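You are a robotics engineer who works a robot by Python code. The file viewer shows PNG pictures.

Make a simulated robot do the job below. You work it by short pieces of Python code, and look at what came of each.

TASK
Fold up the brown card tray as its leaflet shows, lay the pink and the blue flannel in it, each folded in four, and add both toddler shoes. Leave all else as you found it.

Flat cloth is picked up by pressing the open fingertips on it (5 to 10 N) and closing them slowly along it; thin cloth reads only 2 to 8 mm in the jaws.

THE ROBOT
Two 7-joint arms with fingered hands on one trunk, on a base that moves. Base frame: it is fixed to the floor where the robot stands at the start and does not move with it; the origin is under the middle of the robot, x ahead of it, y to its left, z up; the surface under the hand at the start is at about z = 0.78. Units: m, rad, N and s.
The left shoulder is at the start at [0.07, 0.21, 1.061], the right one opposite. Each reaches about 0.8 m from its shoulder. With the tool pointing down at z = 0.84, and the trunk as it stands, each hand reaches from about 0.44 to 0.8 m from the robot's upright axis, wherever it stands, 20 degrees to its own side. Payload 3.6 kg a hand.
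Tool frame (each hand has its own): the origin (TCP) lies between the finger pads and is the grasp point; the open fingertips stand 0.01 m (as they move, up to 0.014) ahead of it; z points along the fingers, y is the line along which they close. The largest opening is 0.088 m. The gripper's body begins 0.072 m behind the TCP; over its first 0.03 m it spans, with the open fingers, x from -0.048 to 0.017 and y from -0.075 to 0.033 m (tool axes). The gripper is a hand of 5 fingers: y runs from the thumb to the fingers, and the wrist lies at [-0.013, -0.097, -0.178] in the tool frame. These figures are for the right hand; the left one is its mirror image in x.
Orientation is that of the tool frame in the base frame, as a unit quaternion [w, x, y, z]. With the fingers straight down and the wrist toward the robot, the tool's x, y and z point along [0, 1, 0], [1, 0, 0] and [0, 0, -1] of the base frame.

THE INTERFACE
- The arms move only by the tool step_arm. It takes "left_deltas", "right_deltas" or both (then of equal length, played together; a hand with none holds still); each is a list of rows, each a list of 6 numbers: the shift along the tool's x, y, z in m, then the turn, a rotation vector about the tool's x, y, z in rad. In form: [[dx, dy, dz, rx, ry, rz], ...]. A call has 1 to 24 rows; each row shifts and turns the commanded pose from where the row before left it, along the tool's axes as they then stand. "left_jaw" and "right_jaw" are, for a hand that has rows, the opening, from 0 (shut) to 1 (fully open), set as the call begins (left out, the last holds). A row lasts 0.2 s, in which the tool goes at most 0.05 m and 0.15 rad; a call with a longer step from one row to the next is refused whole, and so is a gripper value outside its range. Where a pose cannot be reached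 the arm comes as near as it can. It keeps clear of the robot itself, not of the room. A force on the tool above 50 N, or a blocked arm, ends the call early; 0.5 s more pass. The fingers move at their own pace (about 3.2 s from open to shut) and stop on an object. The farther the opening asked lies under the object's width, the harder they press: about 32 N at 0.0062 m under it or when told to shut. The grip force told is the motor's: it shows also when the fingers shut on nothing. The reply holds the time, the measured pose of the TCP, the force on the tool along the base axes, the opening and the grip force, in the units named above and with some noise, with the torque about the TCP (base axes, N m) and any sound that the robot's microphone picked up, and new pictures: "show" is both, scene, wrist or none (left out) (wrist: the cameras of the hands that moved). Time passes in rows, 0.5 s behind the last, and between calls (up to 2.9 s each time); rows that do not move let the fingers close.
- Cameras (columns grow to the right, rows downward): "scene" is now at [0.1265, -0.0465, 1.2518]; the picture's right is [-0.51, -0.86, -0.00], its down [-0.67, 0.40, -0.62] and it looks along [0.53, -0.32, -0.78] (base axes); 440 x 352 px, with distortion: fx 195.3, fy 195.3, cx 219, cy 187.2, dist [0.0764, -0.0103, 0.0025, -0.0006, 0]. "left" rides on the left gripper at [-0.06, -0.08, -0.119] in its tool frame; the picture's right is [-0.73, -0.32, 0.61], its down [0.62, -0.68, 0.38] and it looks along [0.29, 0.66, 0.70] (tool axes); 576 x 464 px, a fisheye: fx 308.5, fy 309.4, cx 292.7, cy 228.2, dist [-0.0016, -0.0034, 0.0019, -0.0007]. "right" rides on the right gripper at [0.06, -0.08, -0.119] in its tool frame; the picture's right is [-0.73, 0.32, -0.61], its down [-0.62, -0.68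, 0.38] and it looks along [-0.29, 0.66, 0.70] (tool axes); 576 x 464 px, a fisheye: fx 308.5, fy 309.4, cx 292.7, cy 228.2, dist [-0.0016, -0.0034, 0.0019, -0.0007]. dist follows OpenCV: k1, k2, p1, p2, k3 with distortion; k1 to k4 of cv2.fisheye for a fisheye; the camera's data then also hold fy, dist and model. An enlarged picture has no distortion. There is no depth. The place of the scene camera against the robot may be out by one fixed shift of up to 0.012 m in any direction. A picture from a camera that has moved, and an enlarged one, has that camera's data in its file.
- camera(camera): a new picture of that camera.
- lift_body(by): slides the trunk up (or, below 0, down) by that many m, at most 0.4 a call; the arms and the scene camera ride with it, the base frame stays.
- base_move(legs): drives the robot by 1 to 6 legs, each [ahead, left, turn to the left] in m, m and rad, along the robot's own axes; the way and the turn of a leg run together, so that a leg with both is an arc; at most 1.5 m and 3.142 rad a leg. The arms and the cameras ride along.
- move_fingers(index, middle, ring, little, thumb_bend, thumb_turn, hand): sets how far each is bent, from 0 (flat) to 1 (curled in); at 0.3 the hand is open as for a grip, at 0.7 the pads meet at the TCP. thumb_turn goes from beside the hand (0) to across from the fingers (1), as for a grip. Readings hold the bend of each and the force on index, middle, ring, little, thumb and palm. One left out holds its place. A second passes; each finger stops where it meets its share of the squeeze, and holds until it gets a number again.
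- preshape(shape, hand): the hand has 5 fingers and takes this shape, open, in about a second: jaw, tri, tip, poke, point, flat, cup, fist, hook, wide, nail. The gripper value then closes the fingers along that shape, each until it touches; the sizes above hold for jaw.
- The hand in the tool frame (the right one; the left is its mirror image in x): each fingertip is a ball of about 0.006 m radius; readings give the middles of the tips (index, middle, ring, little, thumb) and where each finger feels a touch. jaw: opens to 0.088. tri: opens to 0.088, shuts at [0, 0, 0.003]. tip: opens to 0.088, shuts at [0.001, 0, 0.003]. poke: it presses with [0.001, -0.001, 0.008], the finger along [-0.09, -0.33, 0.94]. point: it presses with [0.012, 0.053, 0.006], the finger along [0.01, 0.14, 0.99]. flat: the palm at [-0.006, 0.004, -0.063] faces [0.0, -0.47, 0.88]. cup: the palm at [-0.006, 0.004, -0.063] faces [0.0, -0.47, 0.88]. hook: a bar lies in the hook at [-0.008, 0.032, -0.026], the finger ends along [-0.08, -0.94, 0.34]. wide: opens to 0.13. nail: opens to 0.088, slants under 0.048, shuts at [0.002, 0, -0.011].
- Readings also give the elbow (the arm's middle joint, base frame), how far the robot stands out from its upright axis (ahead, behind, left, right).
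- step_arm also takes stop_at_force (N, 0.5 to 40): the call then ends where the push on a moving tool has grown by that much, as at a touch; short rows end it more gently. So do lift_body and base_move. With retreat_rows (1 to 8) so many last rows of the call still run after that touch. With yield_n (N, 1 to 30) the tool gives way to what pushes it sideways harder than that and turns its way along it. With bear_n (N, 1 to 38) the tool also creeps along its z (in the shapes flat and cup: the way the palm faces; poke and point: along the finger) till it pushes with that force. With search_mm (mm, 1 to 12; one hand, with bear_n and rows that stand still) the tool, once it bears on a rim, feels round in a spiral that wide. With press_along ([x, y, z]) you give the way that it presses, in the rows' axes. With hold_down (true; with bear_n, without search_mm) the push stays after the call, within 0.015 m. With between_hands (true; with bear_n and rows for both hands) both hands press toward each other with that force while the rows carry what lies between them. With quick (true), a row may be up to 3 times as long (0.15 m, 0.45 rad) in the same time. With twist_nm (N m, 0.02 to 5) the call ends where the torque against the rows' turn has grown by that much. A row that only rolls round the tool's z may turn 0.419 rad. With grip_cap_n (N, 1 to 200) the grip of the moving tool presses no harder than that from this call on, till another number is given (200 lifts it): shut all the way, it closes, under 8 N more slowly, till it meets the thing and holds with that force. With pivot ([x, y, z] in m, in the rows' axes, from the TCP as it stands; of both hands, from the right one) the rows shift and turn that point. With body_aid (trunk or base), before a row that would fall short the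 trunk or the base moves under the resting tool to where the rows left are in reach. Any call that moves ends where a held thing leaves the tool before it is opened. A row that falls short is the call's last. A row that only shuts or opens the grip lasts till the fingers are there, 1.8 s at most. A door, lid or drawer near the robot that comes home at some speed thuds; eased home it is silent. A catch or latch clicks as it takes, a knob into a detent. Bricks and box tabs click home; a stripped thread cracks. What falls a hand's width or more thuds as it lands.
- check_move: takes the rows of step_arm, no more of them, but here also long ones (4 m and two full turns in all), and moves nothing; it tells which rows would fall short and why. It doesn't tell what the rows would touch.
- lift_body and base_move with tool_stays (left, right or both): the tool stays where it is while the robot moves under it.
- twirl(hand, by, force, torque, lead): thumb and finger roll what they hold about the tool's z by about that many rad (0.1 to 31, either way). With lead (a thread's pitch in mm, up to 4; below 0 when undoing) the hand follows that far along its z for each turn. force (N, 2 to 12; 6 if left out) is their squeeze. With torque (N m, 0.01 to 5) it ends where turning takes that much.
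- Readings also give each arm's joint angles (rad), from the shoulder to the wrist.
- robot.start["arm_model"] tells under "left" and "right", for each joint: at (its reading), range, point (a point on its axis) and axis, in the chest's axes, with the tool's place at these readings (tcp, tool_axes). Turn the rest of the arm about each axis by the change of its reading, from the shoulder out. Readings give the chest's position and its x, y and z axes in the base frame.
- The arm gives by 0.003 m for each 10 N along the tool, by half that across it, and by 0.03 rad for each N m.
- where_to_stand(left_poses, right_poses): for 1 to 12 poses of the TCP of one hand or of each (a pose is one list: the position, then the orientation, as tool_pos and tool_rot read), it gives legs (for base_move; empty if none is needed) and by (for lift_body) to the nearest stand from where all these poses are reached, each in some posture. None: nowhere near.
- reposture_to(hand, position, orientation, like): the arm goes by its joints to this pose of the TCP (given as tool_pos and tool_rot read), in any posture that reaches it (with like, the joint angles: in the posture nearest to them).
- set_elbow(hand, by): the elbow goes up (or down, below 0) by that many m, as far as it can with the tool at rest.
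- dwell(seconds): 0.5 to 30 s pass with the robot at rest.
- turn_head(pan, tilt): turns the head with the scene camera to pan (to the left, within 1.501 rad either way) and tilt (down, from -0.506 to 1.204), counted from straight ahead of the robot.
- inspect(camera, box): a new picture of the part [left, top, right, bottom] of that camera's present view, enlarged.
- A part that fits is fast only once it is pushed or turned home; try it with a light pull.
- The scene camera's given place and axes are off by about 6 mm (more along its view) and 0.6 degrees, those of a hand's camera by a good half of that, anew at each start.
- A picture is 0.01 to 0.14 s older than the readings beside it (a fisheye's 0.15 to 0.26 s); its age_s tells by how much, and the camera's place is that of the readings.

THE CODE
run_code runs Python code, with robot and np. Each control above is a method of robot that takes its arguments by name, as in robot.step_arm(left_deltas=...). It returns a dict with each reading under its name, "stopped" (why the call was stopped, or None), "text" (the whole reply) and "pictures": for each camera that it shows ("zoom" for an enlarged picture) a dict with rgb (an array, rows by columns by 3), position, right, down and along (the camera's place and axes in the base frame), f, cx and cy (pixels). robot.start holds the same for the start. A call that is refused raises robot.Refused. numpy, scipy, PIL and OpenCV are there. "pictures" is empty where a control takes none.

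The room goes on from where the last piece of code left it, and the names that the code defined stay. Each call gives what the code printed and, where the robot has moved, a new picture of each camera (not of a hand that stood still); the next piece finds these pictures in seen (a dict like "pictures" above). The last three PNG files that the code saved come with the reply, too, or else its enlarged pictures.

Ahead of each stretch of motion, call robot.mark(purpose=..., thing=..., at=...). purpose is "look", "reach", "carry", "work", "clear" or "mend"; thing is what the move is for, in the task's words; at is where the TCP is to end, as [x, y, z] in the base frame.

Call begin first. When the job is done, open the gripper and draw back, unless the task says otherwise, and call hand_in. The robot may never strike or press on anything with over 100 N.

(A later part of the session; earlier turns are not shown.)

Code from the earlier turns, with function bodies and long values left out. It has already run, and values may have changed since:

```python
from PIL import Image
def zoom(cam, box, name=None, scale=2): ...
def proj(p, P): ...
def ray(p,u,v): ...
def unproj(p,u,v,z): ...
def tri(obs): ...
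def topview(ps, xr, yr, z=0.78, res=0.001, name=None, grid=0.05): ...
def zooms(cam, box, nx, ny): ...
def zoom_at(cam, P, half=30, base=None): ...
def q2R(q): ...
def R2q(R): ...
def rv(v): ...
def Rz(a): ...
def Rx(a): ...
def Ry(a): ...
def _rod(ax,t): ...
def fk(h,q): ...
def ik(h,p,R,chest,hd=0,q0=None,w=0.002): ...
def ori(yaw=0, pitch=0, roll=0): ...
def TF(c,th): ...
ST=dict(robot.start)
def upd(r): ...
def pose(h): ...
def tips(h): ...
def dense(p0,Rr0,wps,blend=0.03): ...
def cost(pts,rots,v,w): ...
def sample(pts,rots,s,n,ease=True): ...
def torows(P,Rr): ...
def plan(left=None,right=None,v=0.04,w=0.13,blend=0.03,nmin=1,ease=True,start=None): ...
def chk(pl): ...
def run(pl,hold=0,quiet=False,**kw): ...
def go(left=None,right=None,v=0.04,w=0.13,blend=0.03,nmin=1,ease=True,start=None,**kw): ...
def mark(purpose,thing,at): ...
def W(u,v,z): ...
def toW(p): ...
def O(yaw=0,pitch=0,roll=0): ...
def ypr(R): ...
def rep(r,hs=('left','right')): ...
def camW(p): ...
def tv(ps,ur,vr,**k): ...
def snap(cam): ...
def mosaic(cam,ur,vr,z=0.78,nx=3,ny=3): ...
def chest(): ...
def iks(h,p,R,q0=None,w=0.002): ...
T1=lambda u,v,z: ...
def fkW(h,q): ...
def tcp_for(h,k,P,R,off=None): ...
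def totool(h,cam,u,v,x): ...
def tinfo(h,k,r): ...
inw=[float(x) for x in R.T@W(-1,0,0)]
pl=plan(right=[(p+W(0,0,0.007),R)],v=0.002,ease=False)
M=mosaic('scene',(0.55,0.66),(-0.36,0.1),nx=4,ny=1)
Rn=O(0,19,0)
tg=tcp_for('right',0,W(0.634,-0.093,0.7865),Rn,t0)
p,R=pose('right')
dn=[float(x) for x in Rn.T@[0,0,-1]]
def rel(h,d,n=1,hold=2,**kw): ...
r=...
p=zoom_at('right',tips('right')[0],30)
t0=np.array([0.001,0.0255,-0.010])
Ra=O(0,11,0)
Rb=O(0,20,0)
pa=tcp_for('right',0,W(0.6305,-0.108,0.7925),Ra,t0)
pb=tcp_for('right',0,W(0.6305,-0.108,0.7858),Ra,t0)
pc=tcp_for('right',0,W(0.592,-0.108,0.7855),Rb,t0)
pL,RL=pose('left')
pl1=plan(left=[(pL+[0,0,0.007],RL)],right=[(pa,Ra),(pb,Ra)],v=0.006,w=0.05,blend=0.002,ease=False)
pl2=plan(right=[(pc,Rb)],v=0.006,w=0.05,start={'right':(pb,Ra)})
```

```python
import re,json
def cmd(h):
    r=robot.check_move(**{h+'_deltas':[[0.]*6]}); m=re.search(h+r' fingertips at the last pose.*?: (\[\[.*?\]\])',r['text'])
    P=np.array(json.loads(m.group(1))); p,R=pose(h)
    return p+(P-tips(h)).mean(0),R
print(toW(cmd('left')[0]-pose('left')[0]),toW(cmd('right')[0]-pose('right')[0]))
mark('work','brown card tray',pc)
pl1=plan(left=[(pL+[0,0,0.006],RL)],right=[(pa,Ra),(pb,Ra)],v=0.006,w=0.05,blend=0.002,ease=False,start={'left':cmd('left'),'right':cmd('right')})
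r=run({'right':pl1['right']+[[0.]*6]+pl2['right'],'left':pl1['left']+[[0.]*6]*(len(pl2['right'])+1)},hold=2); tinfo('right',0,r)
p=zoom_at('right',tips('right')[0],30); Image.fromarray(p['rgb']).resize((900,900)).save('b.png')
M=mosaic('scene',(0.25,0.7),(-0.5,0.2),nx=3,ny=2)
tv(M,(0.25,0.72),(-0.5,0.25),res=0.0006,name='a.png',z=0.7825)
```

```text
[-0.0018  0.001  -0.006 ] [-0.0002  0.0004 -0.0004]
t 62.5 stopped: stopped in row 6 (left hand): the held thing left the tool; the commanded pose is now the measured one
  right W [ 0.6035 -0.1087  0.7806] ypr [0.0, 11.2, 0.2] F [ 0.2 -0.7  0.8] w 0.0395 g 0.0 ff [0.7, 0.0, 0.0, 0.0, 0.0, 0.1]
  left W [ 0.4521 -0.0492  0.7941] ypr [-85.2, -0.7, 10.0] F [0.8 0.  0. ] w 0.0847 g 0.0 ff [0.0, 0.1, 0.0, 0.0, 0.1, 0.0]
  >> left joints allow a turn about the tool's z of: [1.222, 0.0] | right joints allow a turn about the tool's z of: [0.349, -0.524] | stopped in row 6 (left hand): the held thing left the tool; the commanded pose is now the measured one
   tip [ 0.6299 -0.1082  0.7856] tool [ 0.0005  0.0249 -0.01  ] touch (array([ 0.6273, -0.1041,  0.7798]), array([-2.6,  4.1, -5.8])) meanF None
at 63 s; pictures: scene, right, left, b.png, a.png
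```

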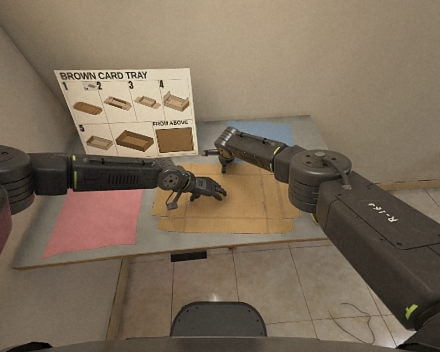

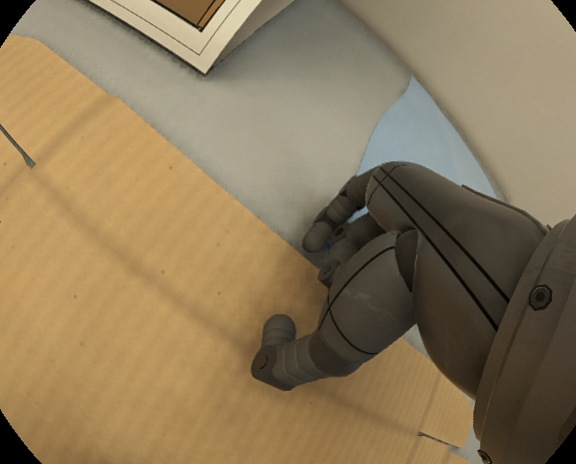

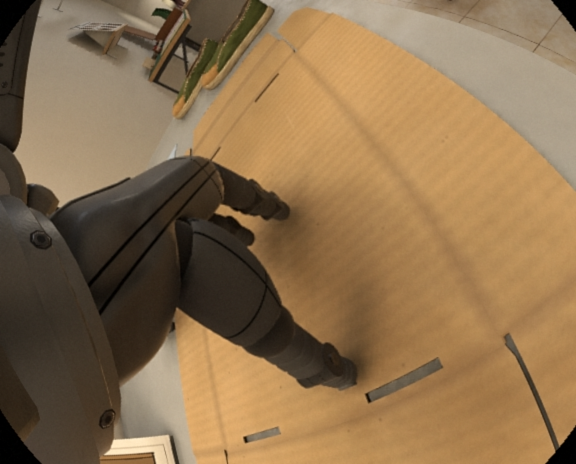

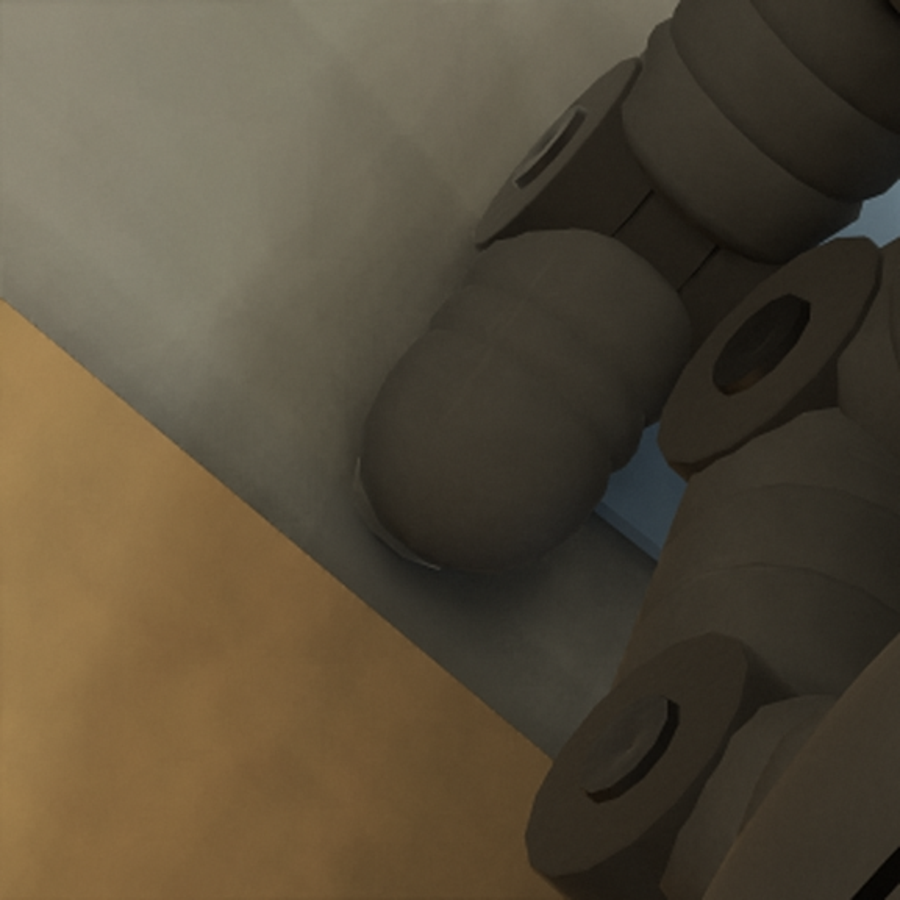

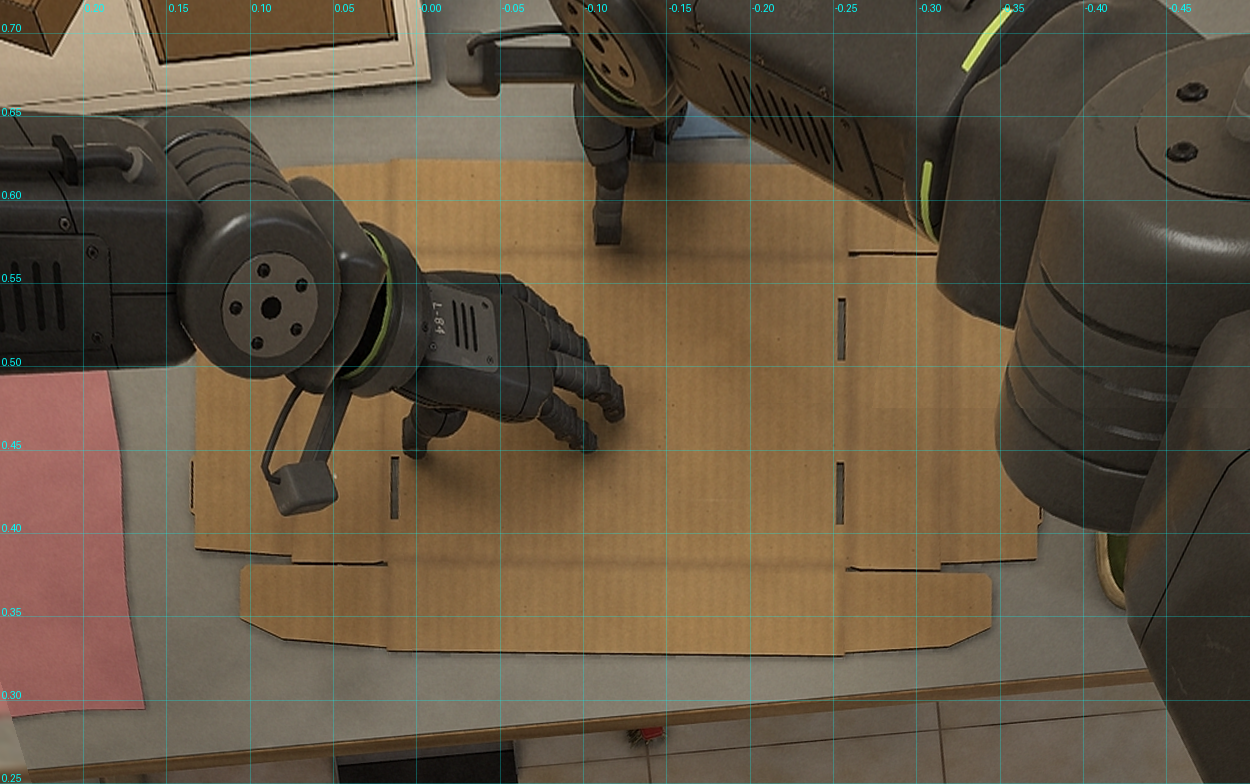

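```python
r=go(right=[(pc,Rb)],v=0.006,w=0.05,hold=2); tinfo('right',0,r)
p=zoom_at('right',tips('right')[0],30); Image.fromarray(p['rgb']).resize((900,900)).save('b.png')
M=mosaic('scene',(0.25,0.7),(-0.5,0.2),nx=3,ny=2)
tv(M,(0.25,0.72),(-0.5,0.25),res=0.0006,name='a.png',z=0.7825)
```

```text
t 64.7 stopped: None
  right W [ 0.5642 -0.1087  0.7851] ypr [-0.2, 20.2, -0.1] F [ 1.1 -0.6 -0.1] w 0.0402 g 0.0 ff [0.8, 0.0, 0.0, 0.1, 0.1, 0.1]
  >> right joints allow a turn about the tool's z of: [0.349, -0.698]
   tip [ 0.5921 -0.1076  0.7869] tool [ 0.0012  0.0256 -0.0113] touch (array([ 0.5917, -0.1065,  0.7817]), array([-0.4,  1.1, -5.2])) meanF [ 1.01 -0.59  0.06]
at 65 s; pictures: scene, right, b.png, a.png
```

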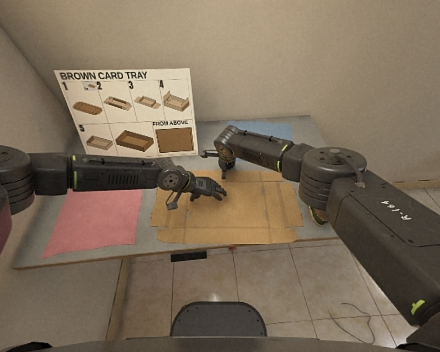

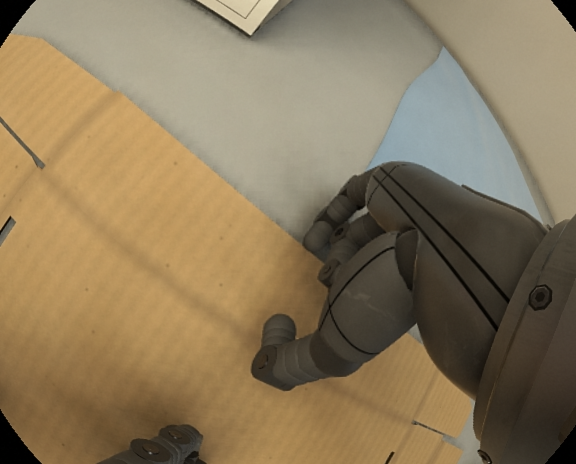

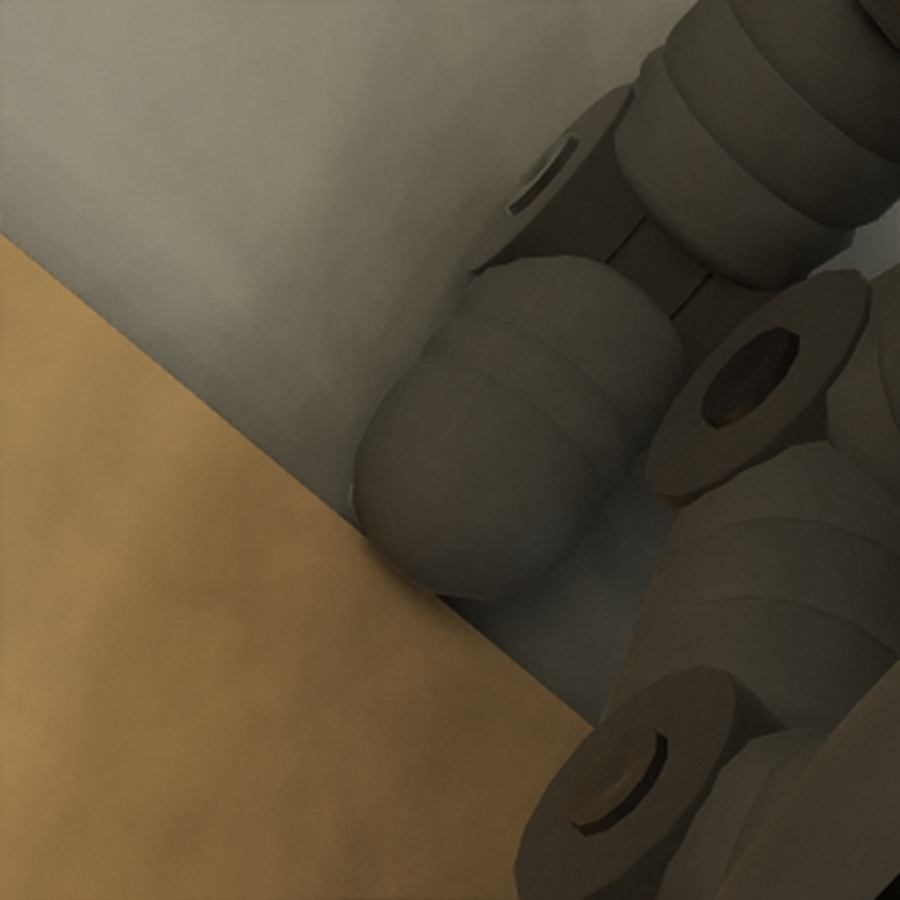

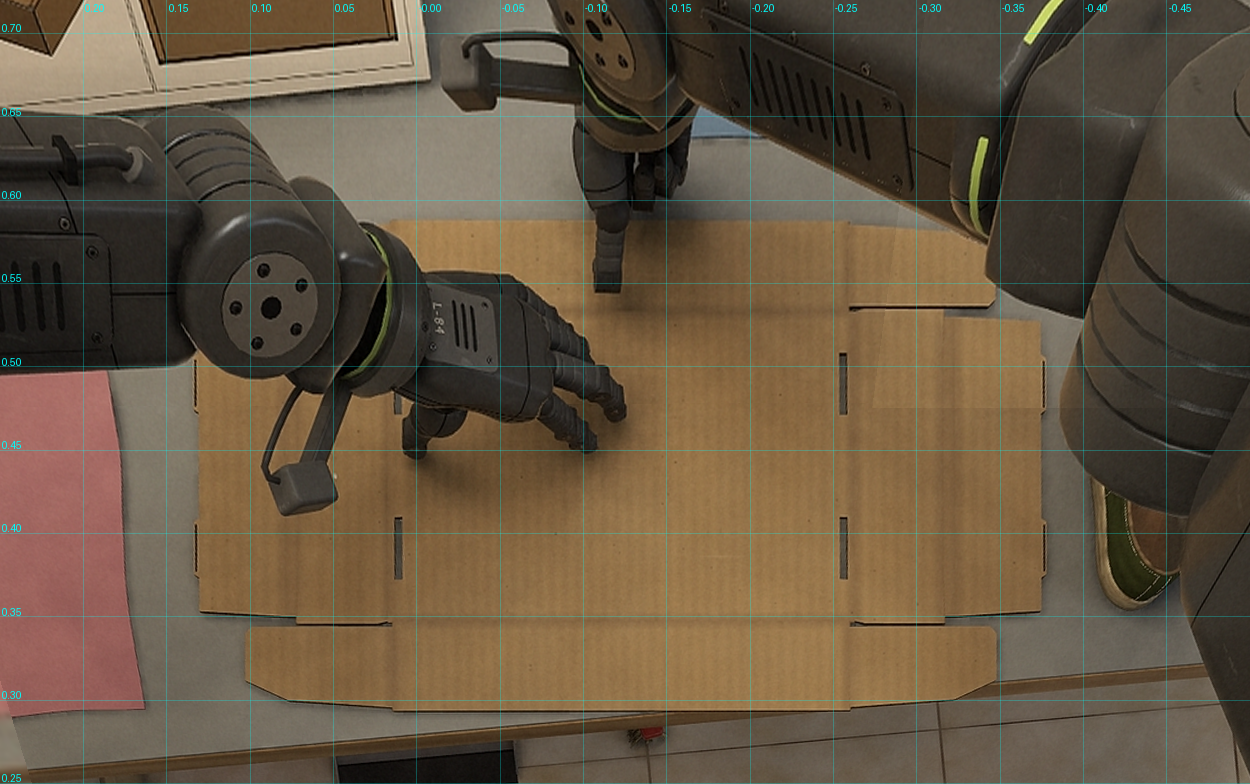

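```python
p,R=pose('left'); mark('work','brown card tray',p+[0,0,-0.006])
r=run(plan(left=[(p+[0,0,-0.005],R)],nmin=1),hold=6,bear_n=18,press_along=[float(x) for x in R.T@[0,0,-1]],hold_down=True)
mark('work','far long wall of the tray',W(0.555,-0.108,0.80))
Rc=O(0,15,0); t1=np.array([0.001,0.0255,-0.0105])
r=go(right=[(tcp_for('right',0,W(0.5915,-0.1076,0.7838),Rc,t1),Rc)],v=0.002,w=0.04,hold=2,quiet=True); print(toW(pose('right')[0]),r['stopped']); tinfo('right',0,r)
for i in range(2):
    r=rel('right',(-0.0022,0,0),n=1); print(toW(pose('right')[0]),r['stopped'],r['right_finger forces']); tinfo('right',0,r)
p=zoom_at('right',tips('right')[0],30); Image.fromarray(p['rgb']).resize((900,900)).save('a.png')
```

```text
t 66.5 stopped: None
  left W [ 0.4523 -0.0508  0.7888] ypr [-85.1, -0.7, 10.0] F [-2.2 -0.7 17.1] w 0.0862 g 8.8 ff [7.1, 0.1, 0.1, 0.0, 9.7, 0.0]
  >> left joints allow a turn about the tool's z of: [0.873, 0.0]
[ 0.5643 -0.1088  0.7817] None
   tip [ 0.5919 -0.1079  0.7859] tool [ 0.0009  0.0256 -0.0111] touch (array([ 0.5876, -0.11  ,  0.7809]), array([-4.3, -2.1, -5. ])) meanF [ 2.98 -0.53  2.51]
[ 0.563  -0.1085  0.7821] None [5.1, 0.0, 0.0, 0.1, 0.0, 0.1]
   tip [ 0.5913 -0.1079  0.7852] tool [ 0.0007  0.0266 -0.0102] touch (array([ 0.5868, -0.1098,  0.7815]), array([-4.6, -2. , -3.7])) meanF [ 3.66 -0.82  3.33]
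[ 0.5617 -0.1086  0.7824] None [8.2, 0.0, 0.0, 0.0, 0.0, 0.0]
   tip [ 0.59   -0.108   0.7856] tool [ 0.0007  0.0266 -0.0102] touch (array([ 0.5875, -0.1097,  0.7811]), array([-2.5, -1.7, -4.4])) meanF [ 6.49 -0.16  4.22]
at 70 s; pictures: scene, right, left, a.png
```

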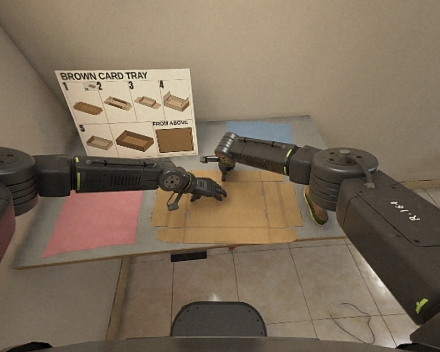

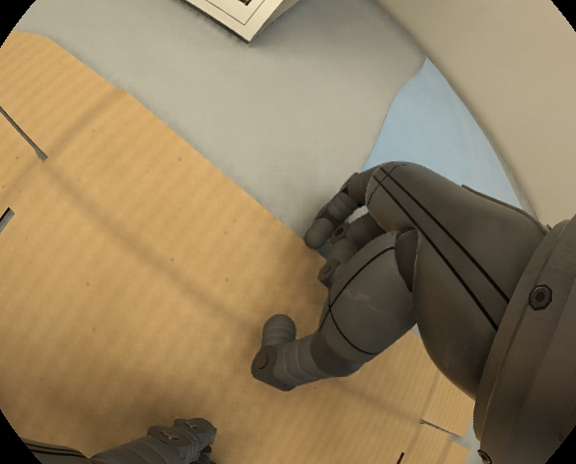

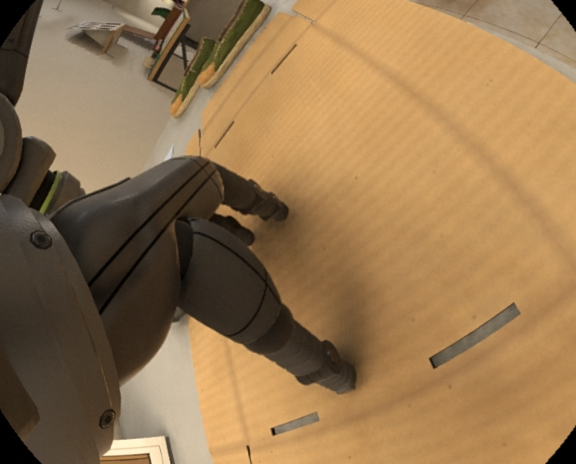

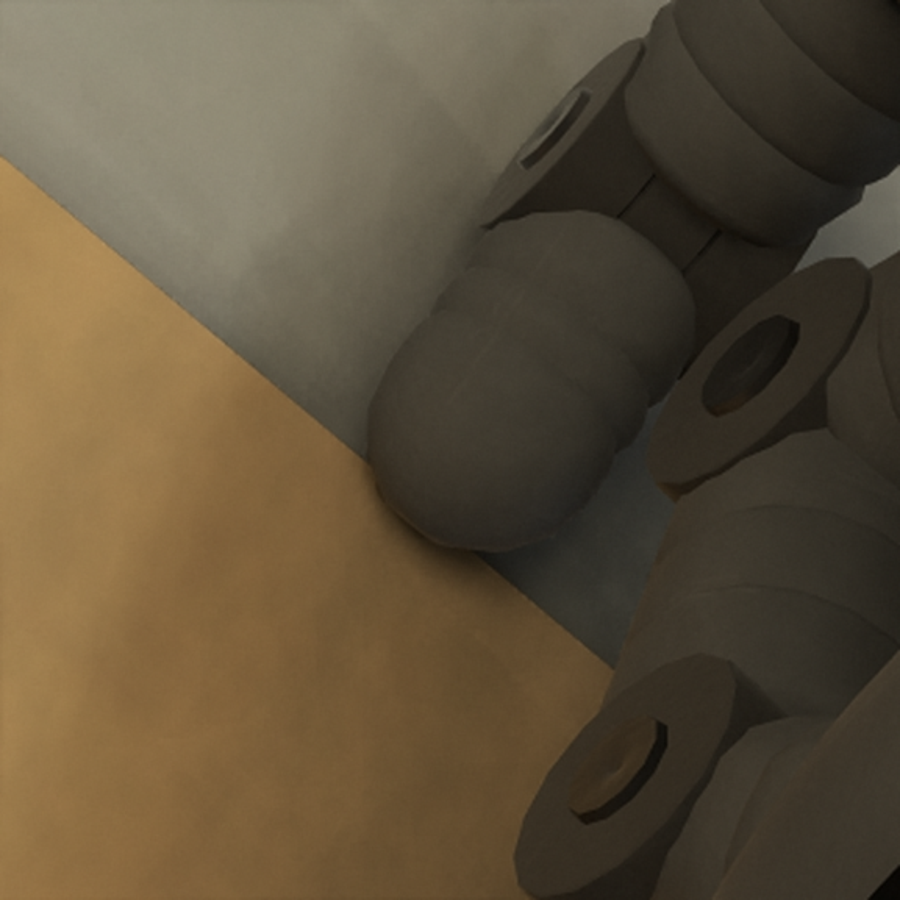

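```python
ims=[]
for i in range(4):
    r=rel('right',(-0.0004,0,0.0015),n=1); print(toW(pose('right')[0]),r['stopped'],r['right_finger forces'][0],r['left_ft_force']); tinfo('right',0,r)
    p=robot.inspect(camera='right',box=[270,190,360,280])['pictures']['zoom']; ims.append(p['rgb'])
    if r['right_finger forces'][0]<0.5: break
Image.fromarray(np.hstack(ims)).save('a.png')
```

```text
[ 0.5617 -0.1086  0.7837] None 9.9 [-2.7, 0.2, 19.2]
   tip [ 0.59   -0.1078  0.7865] tool [ 0.0009  0.0267 -0.0099] touch (array([ 0.5869, -0.1098,  0.7821]), array([-3.1, -2. , -4.5])) meanF [ 8.02 -0.57  3.01]
[ 0.5607 -0.1091  0.7839] None 9.7 [-3.3, 1.2, 19.0]
   tip [ 0.5888 -0.1092  0.7866] tool [ 0.      0.0265 -0.0098] touch (array([ 0.5857, -0.1114,  0.7825]), array([-3.1, -2.2, -4. ])) meanF [ 8.88 -1.52 -0.42]
[ 0.5606 -0.1099  0.7849] None 9.8 [-3.5, 1.7, 19.4]
   tip [ 0.5894 -0.1085  0.789 ] tool [ 0.0015  0.0268 -0.0113] touch (array([ 0.5839, -0.113 ,  0.7842]), array([-5.5, -4.5, -4.8])) meanF [ 9.52 -1.53 -1.47]
[ 0.5604 -0.11    0.7862] None 9.7 [-3.6, 1.9, 19.4]
   tip [ 0.5892 -0.1086  0.7903] tool [ 0.0015  0.0268 -0.0113] touch (array([ 0.5838, -0.1132,  0.7845]), array([-5.4, -4.6, -5.7])) meanF [ 9.8  -1.75 -2.17]
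at 73 s; pictures: scene, right
```

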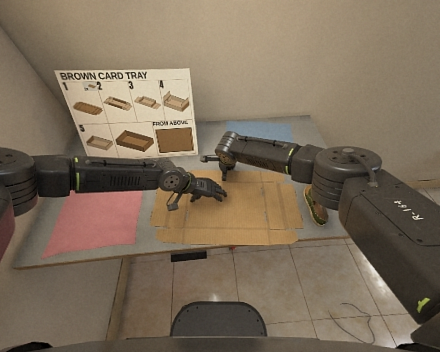

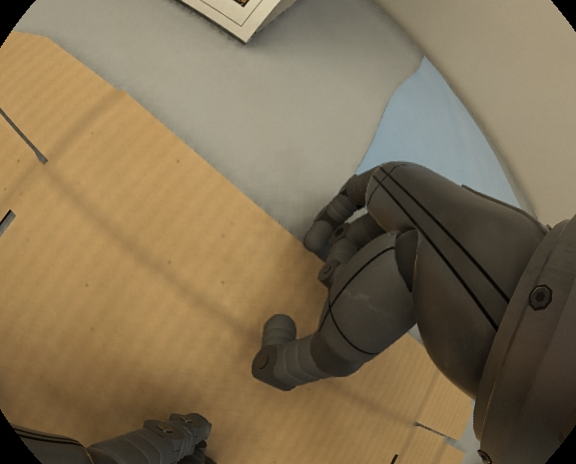

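```python
def relpath(h,pts,rots=None,hold=2,**kw):
    # pts: successive displacements (W axes) from the present commanded pose, one per row
    p,R=pose(h); P=np.array([np.zeros(3)]+[W(*d) for d in pts]); Rr=[R]+([R]*len(pts) if rots is None else rots)
    return run({h:torows(P,Rr)},hold=hold,**kw)
ra=0.046
def arcd(t0,t1,n,r0,r1=None,sg=1):
    r1=r0 if r1 is None else r1; t=np.radians(np.linspace(t0,t1,n+1)); rr=np.linspace(r0,r1,n+1)
    return [(sg*(rr[i]*np.cos(t[i])-r0*np.cos(t[0])),0,rr[i]*np.sin(t[i])-r0*np.sin(t[0])) for i in range(1,n+1)]
r=relpath('right',arcd(5,25,5,ra)); tinfo('right',0,r)
if r['right_finger forces'][0]>2:
    r=relpath('right',arcd(25,48,5,ra,0.048)); tinfo('right',0,r)
p=zoom_at('right',tips('right')[0],70); Image.fromarray(p['rgb']).resize((900,900)).save('a.png')
zoom('scene',[140,140,320,260],'b.png');
```

```text
t 75.0 stopped: None
  right W [ 0.5544 -0.1082  0.8011] ypr [0.0, 15.0, 0.2] F [ 0.6 -0.6 -0.6] w 0.0394 g 0.1 ff [0.1, 0.1, 0.0, 0.0, 0.0, 0.0]
  >> right joints allow a turn about the tool's z of: [0.698, -1.047]
   tip [ 0.5811 -0.1068  0.8045] tool [ 0.0014  0.0249 -0.0102] touch None meanF [ 0.22 -0.3  -0.47]
at 75 s; pictures: scene, right, a.png, b.png
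```

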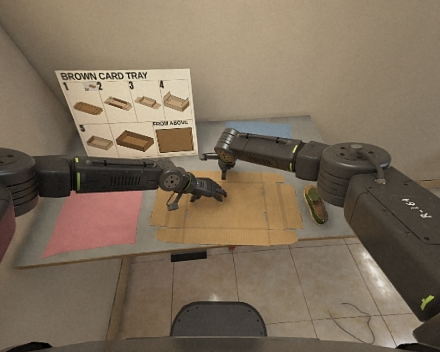

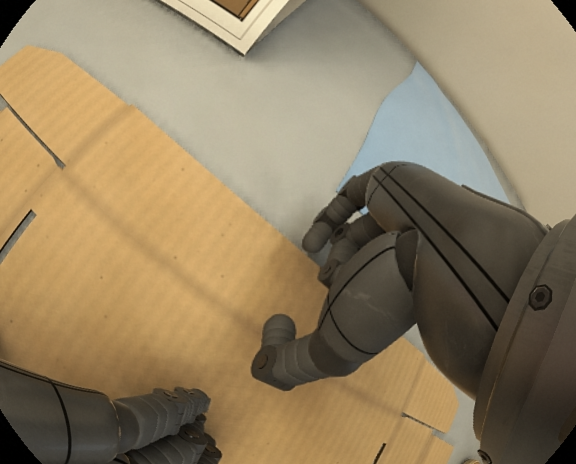

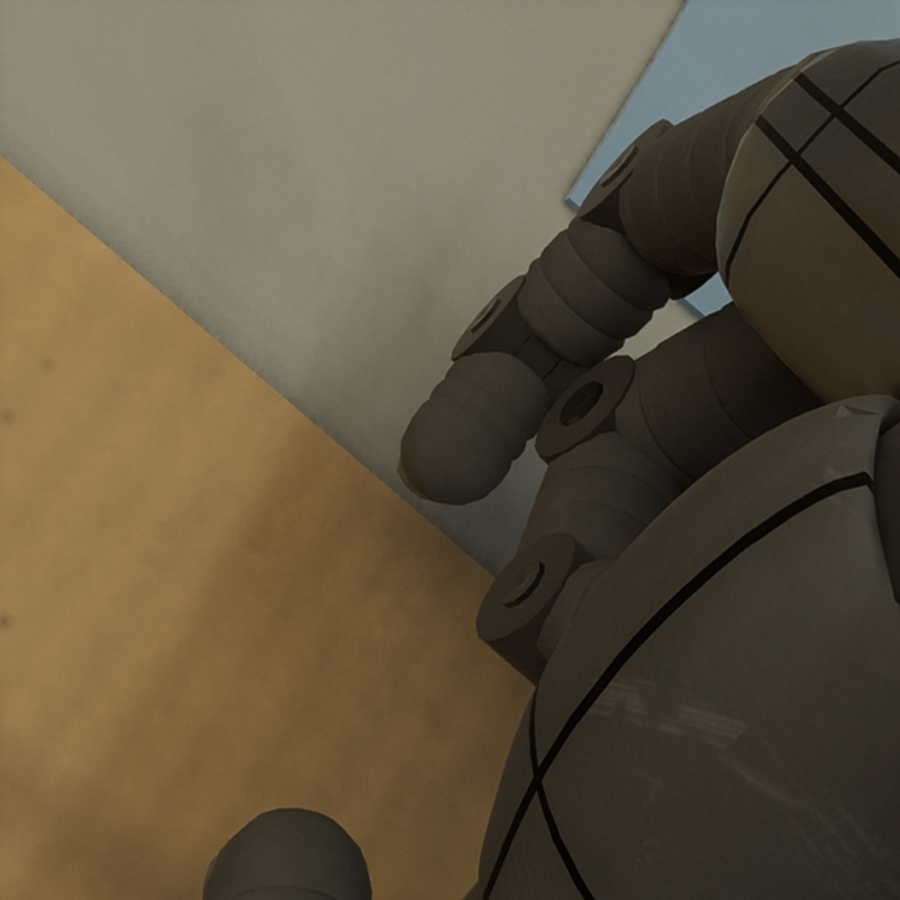

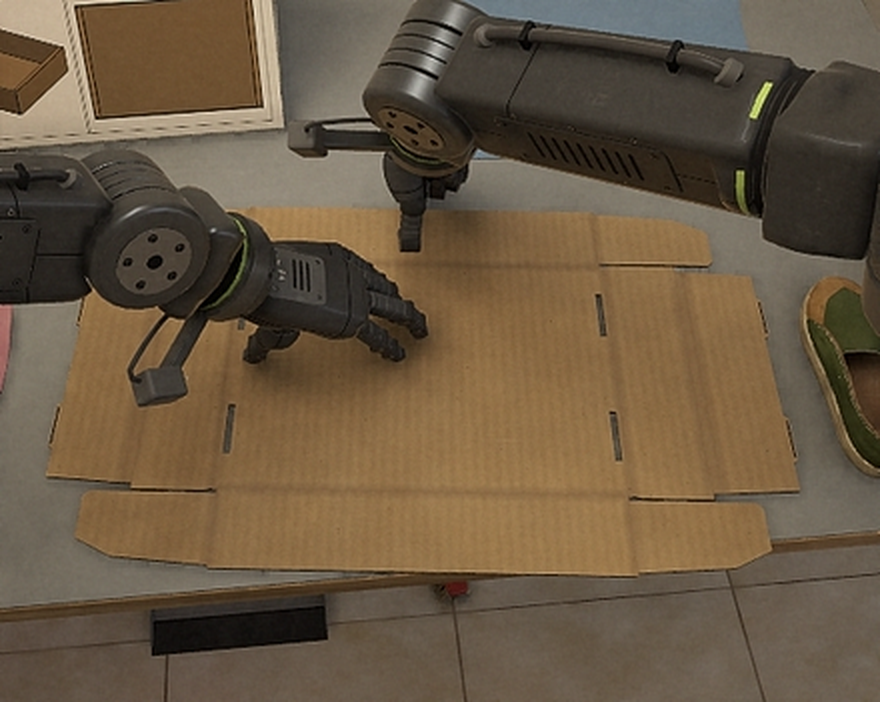

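```python
Image.fromarray(np.vstack([np.hstack(ims[:2]),np.hstack(ims[2:])])).save('c.png')
M=mosaic('right',(0.5,0.62),(-0.36,0.1),nx=3,ny=3)
tv(M,(0.50,0.63),(-0.38,0.12),res=0.0004,name='a.png',z=0.7825,grid=0.01)
M=mosaic('scene',(0.5,0.62),(-0.36,0.1),nx=4,ny=1)
tv(M,(0.50,0.63),(-0.38,0.12),res=0.0004,name='b.png',z=0.7825,grid=0.01)
```

```text
at 75 s; pictures: c.png, a.png, b.png
```

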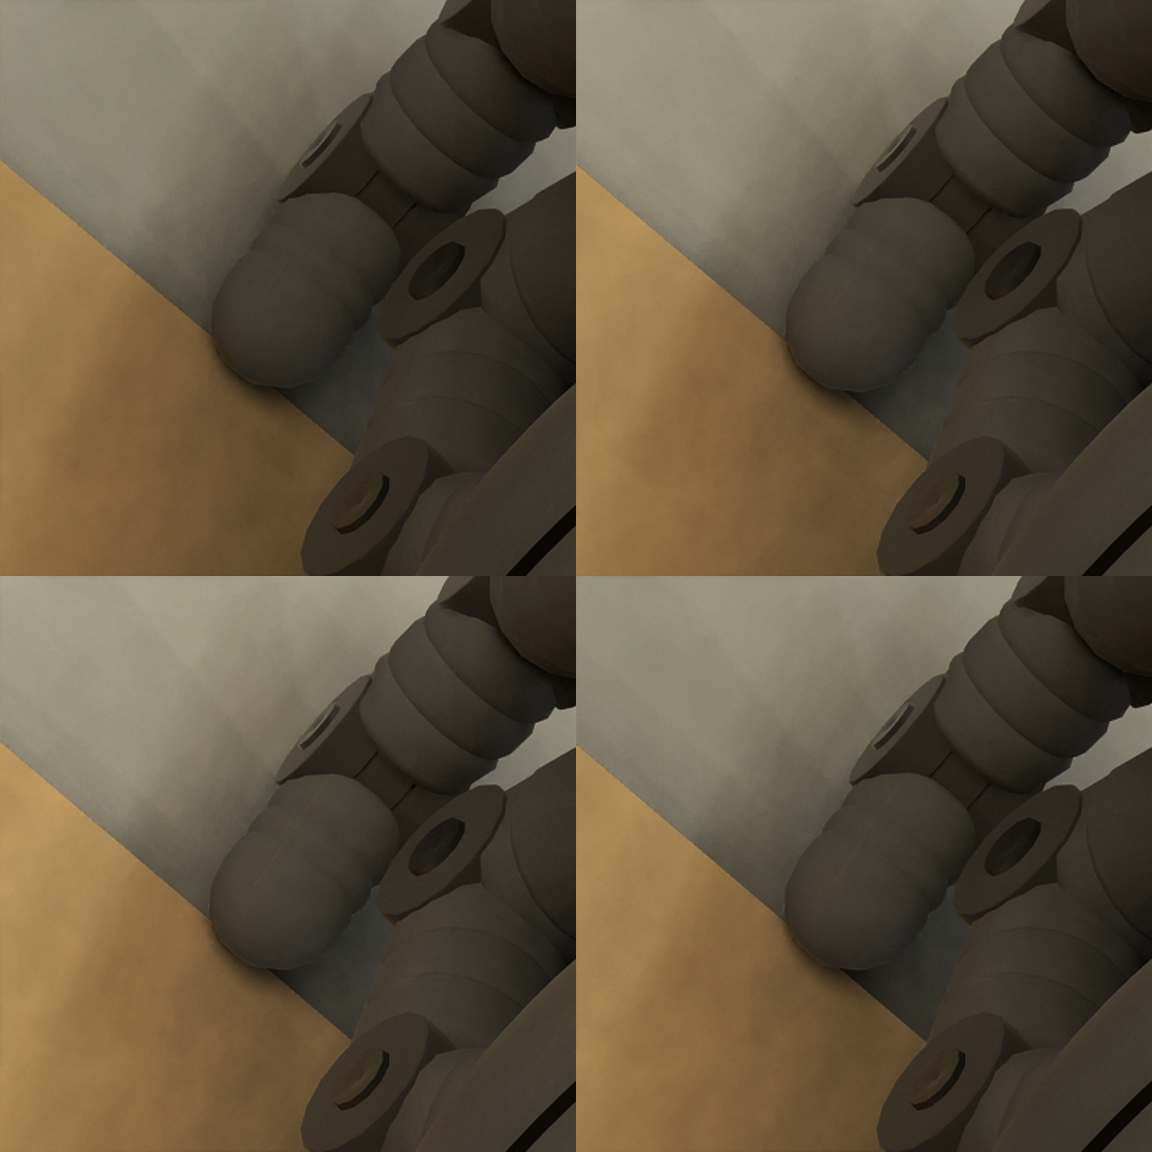

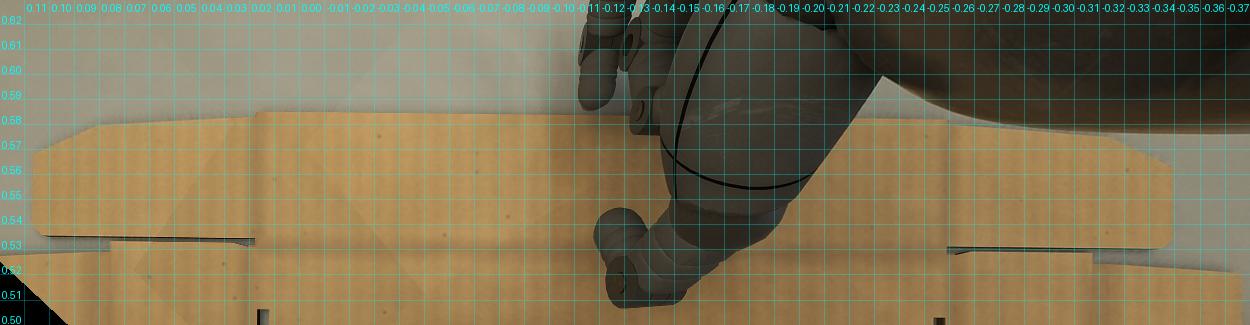

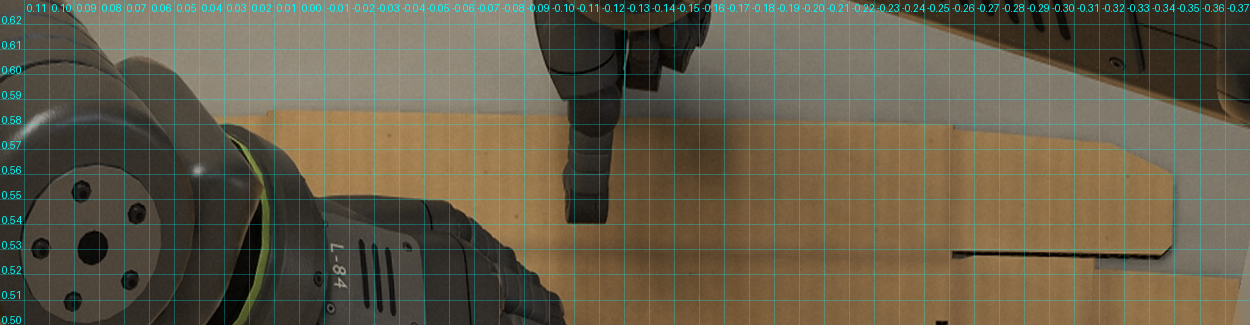

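```python
tth=np.array([0.0015,-0.0263,-0.0115])
Rn=O(10,-24,0)
pa=tcp_for('right',4,W(0.276,-0.205,0.79),Rn,tth); pb=tcp_for('right',4,W(0.277,-0.205,0.7705),Rn,tth)
p,R=pose('right')
wps=[(W(0.53,-0.19,0.835),O(5,5)),(W(0.36,-0.21,0.835),O(10,-20)),(pa+[0,0,0.015],Rn)]
pl=plan(right=wps+[(pb,Rn)],blend=0.012); chk(pl)
print(toW(pb), iks('right',pb,Rn,q0=ST['right_joint angles']))
```

```text
10 rows; every row is in reach
right fingertips at the last pose, as now bent (base frame): [[0.266, -0.271, 0.789], [0.227, -0.277, 0.805], [0.221, -0.29, 0.81], [0.217, -0.299, 0.815], [0.219, -0.268, 0.77]]
[ 0.3055 -0.2015  0.7707] (array([-0.1785,  0.7056, -0.9504,  2.1171, -0.8051, -0.9117,  1.3466]), np.float64(4.726090712584991e-05), np.float64(0.39621011271989603), array([ 0.0063, -0.4876,  0.9634]), array([ 0.1493, -0.242 ,  0.8936]))
at 75 s; pictures: scene
```

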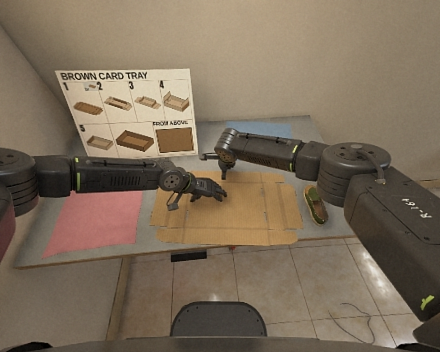

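```python
mark('reach','near long wall of the tray',pb)
r=go(right=wps+[(pa,Rn)],blend=0.012); print(toW(tips('right')), ST['right_joint angles'])
M=mosaic('right',(0.27,0.37),(-0.3,-0.08),nx=2,ny=2)
tv(M,(0.25,0.40),(-0.34,-0.04),res=0.0003,name='a.png',z=0.781,grid=0.01)
M=mosaic('scene',(0.25,0.40),(-0.34,-0.04),nx=3,ny=1)
tv(M,(0.25,0.40),(-0.34,-0.04),res=0.0003,name='b.png',z=0.781,grid=0.01)
```

```text
t 77.5 stopped: None
  right W [ 0.3049 -0.2021  0.7899] ypr [9.8, -24.2, 0.2] F [ 0.2 -0.3  0.8] w 0.0394 g 0.0 ff [0.0, 0.0, 0.0, 0.1, 0.0, 0.0]
  >> right joints allow a turn about the tool's z of: [1.396, -1.745]
[[ 0.3229 -0.1976  0.8094]
 [ 0.2879 -0.2132  0.8252]
 [ 0.2848 -0.2266  0.8291]
 [ 0.2831 -0.2363  0.8346]
 [ 0.2764 -0.2056  0.7896]] [0.613, 0.827, -1.85, 2.187, -0.689, -1.356, 1.784]
at 78 s; pictures: scene, right, a.png, b.png
```

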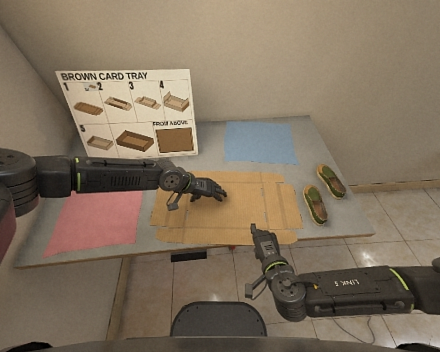

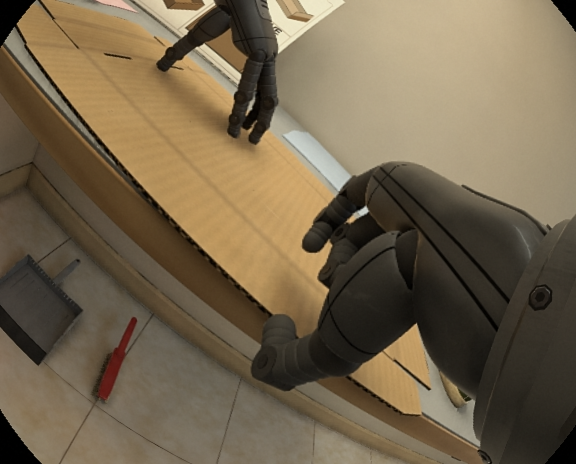

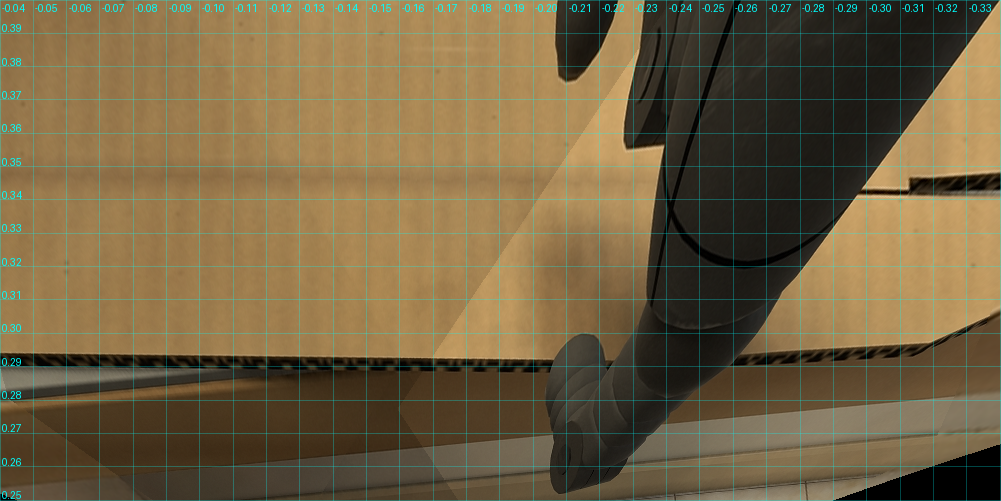

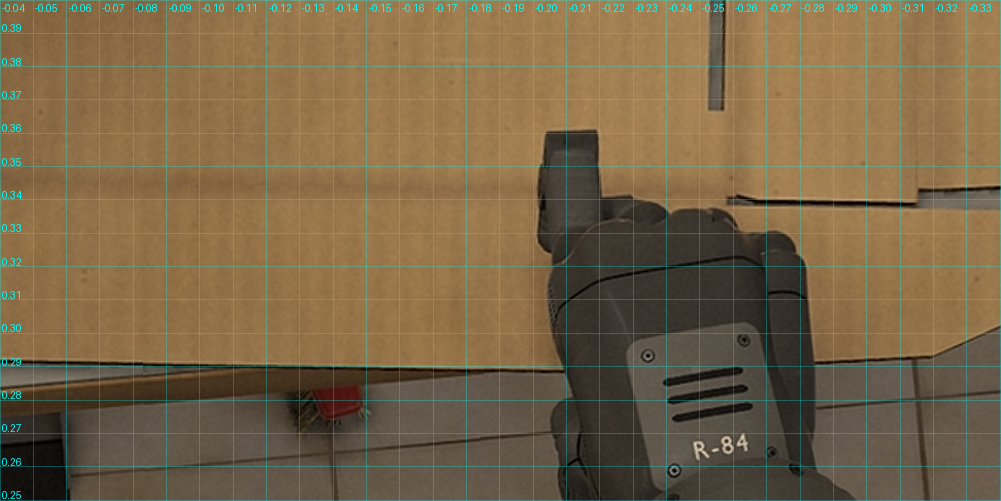

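```python
hu,hz=0.342,0.782
def near_c(th,rho,v=-0.232,off=0.009):
    t=np.radians(th); return W(hu-rho*np.cos(t)-off*np.sin(t),v,hz+rho*np.sin(t)-off*np.cos(t))
def th_pose(P): return (tcp_for('right',4,P,Rn,tth),Rn)
r=go(right=[th_pose(W(0.277,-0.228,0.7712)),th_pose(W(0.2925,-0.232,0.7712))],v=0.012,blend=0.002,ease=False); tinfo('right',4,r)
mark('work','near long wall of the tray',th_pose(near_c(95,0.042))[0])
rho=lambda th: np.interp(th,[0,30,90,140],[0.0495,0.046,0.042,0.042])
last=th_pose(W(0.2925,-0.232,0.7712))
for a,b in ((0,15),(15,45)):
    wps=[th_pose(near_c(t,rho(t))) for t in np.linspace(a,b,7)[1:]]
    r=go(right=wps,v=0.006,blend=0,ease=False,hold=2,start={'right':last}); last=wps[-1]; tinfo('right',4,r); print(r['left_ft_force'])
    if r['stopped']: break
```

```text
t 78.9 stopped: None
  right W [ 0.3212 -0.2288  0.7711] ypr [10.2, -24.0, -0.3] F [-0.   0.1  0.3] w 0.0394 g 0.0 ff [0.0, 0.0, 0.0, 0.0, 0.0, 0.0]
  >> right joints allow a turn about the tool's z of: [1.396, -1.745]
   tip [ 0.2927 -0.2323  0.7709] tool [ 0.0015 -0.0263 -0.0115] touch None meanF None
t 80.2 stopped: None
  right W [ 0.3222 -0.2289  0.7843] ypr [10.2, -24.4, -0.3] F [-0.3 -0.8 -4.1] w 0.0395 g 0.2 ff [0.0, 0.0, 0.0, 0.1, 4.2, 0.1]
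  >> right joints allow a turn about the tool's z of: [1.396, -1.745]
   tip [ 0.2924 -0.2334  0.7823] tool [ 0.0008 -0.0283 -0.0106] touch (array([ 0.2939, -0.234 ,  0.7862]), array([ 1.5, -0.6,  3.9])) meanF [-0.44 -0.91 -3.79]
[-2.8, 2.1, 18.3]
t 82.1 stopped: None
  right W [ 0.3321 -0.2305  0.8052] ypr [10.4, -24.3, -0.4] F [-2.7 -5.6 -6.8] w 0.0404 g 0.0 ff [0.1, 0.0, 0.1, 0.0, 7.5, 0.1]
  >> right joints allow a turn about the tool's z of: [1.396, -1.745]
   tip [ 0.3035 -0.2325  0.8055] tool [ 0.0031 -0.0258 -0.012 ] touch (array([ 0.3056, -0.2319,  0.8102]), array([2.1, 0.6, 4.7])) meanF [-2.8  -5.44 -6.71]
[0.2, 4.4, 18.4]
at 82 s; pictures: scene, right
```

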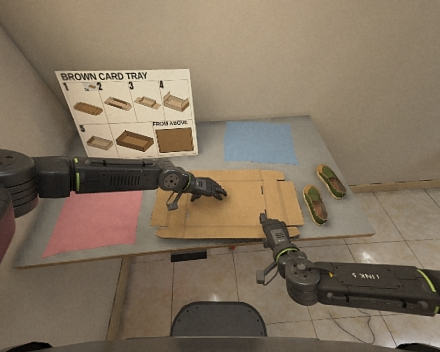

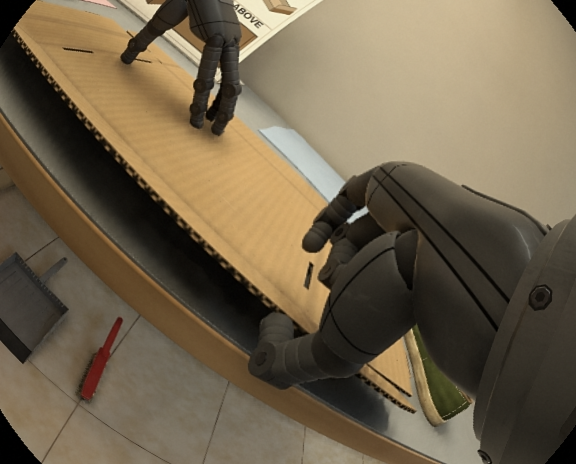

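```python
print(r['text'])
zoom('scene',[140,150,320,270],'a.png',3)
zoom('left',[200,0,576,464],'b.png')
zoom('right',[0,0,420,430],'c.png');
```

```text
time: 82.1
left_tool_pos: [0.4254, -0.1609, 0.7903]
left_tool_rot: [0.02, 0.993, -0.08, 0.086]
left_ft_force: [0.2, 4.4, 18.4]
left_mean force: [0.17, 4.28, 18.64]
left_still pressing with: 18
left_ft_torque: [-0.41, 0.21, -0.06]
left_width: 0.0868
left_grip_force: 9.5
left_shape: fingers
left_bend: [0.29, 0.18, 0.3, 0.3, 0.23, 0.98]
left_finger forces: [13.2, 0.0, 0.0, 0.0, 5.5, 0.0]
left_fingertips: [[-0.003, 0.05, 0.0022], [0.0091, 0.0676, -0.0012], [0.023, 0.0501, 0.0], [0.0359, 0.048, -0.0163], [0.001, -0.0514, 0.0004]]
left_touch: [[-0.0056, 0.0536, 0.0053], -, -, -, [-0.0006, -0.0542, 0.0052]]
left_joint angles: [1.25, 0.579, -1.923, 1.555, 1.56, -0.384, -0.672]
left_elbow: [0.342, 0.18, 1.116]
right_tool_pos: [0.2654, -0.3049, 0.8052]
right_tool_rot: [0.156, 0.714, 0.667, 0.141]
right_ft_force: [-4.0, -4.8, -6.8]
right_mean force: [-4.05, -4.59, -6.71]
right_ft_torque: [0.05, -0.21, 0.16]
right_width: 0.0404
right_grip_force: 0.0
right_shape: nail
right_bend: [0.6, 0.93, 0.95, 0.96, 0.41, 1.0]
right_finger forces: [0.1, 0.0, 0.1, 0.0, 7.5, 0.1]
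right_fingertips: [[0.0014, 0.0249, -0.0102], [-0.0079, -0.0026, -0.0399], [-0.0205, -0.0058, -0.0457], [-0.0297, -0.0066, -0.0521], [0.0031, -0.0258, -0.012]]
right_touch: [-, -, -, -, [0.0033, -0.0219, -0.0154]]
right_joint angles: [0.553, 0.944, -1.676, 2.218, -0.644, -1.211, 1.71]
right_elbow: [0.003, -0.557, 1.036]
right joints allow a turn about the tool's z of: [1.396, -1.745]
trunk travel left (down, up): [-0.746, 0.194]
robot x, y, heading: [-0.0585, -0.082, -0.246]
stands out: [0.53, 0.27, 0.43, 0.51]
chest position: [-0.0595, -0.0873, 1.2109]
chest axes: [[0.9702, -0.2425, 0.0], [0.2425, 0.9702, 0.0009], [-0.0002, -0.0008, 1.0]]
head pan, tilt: [-0.002, 0.979]
at 82 s; pictures: a.png, b.png, c.png
```

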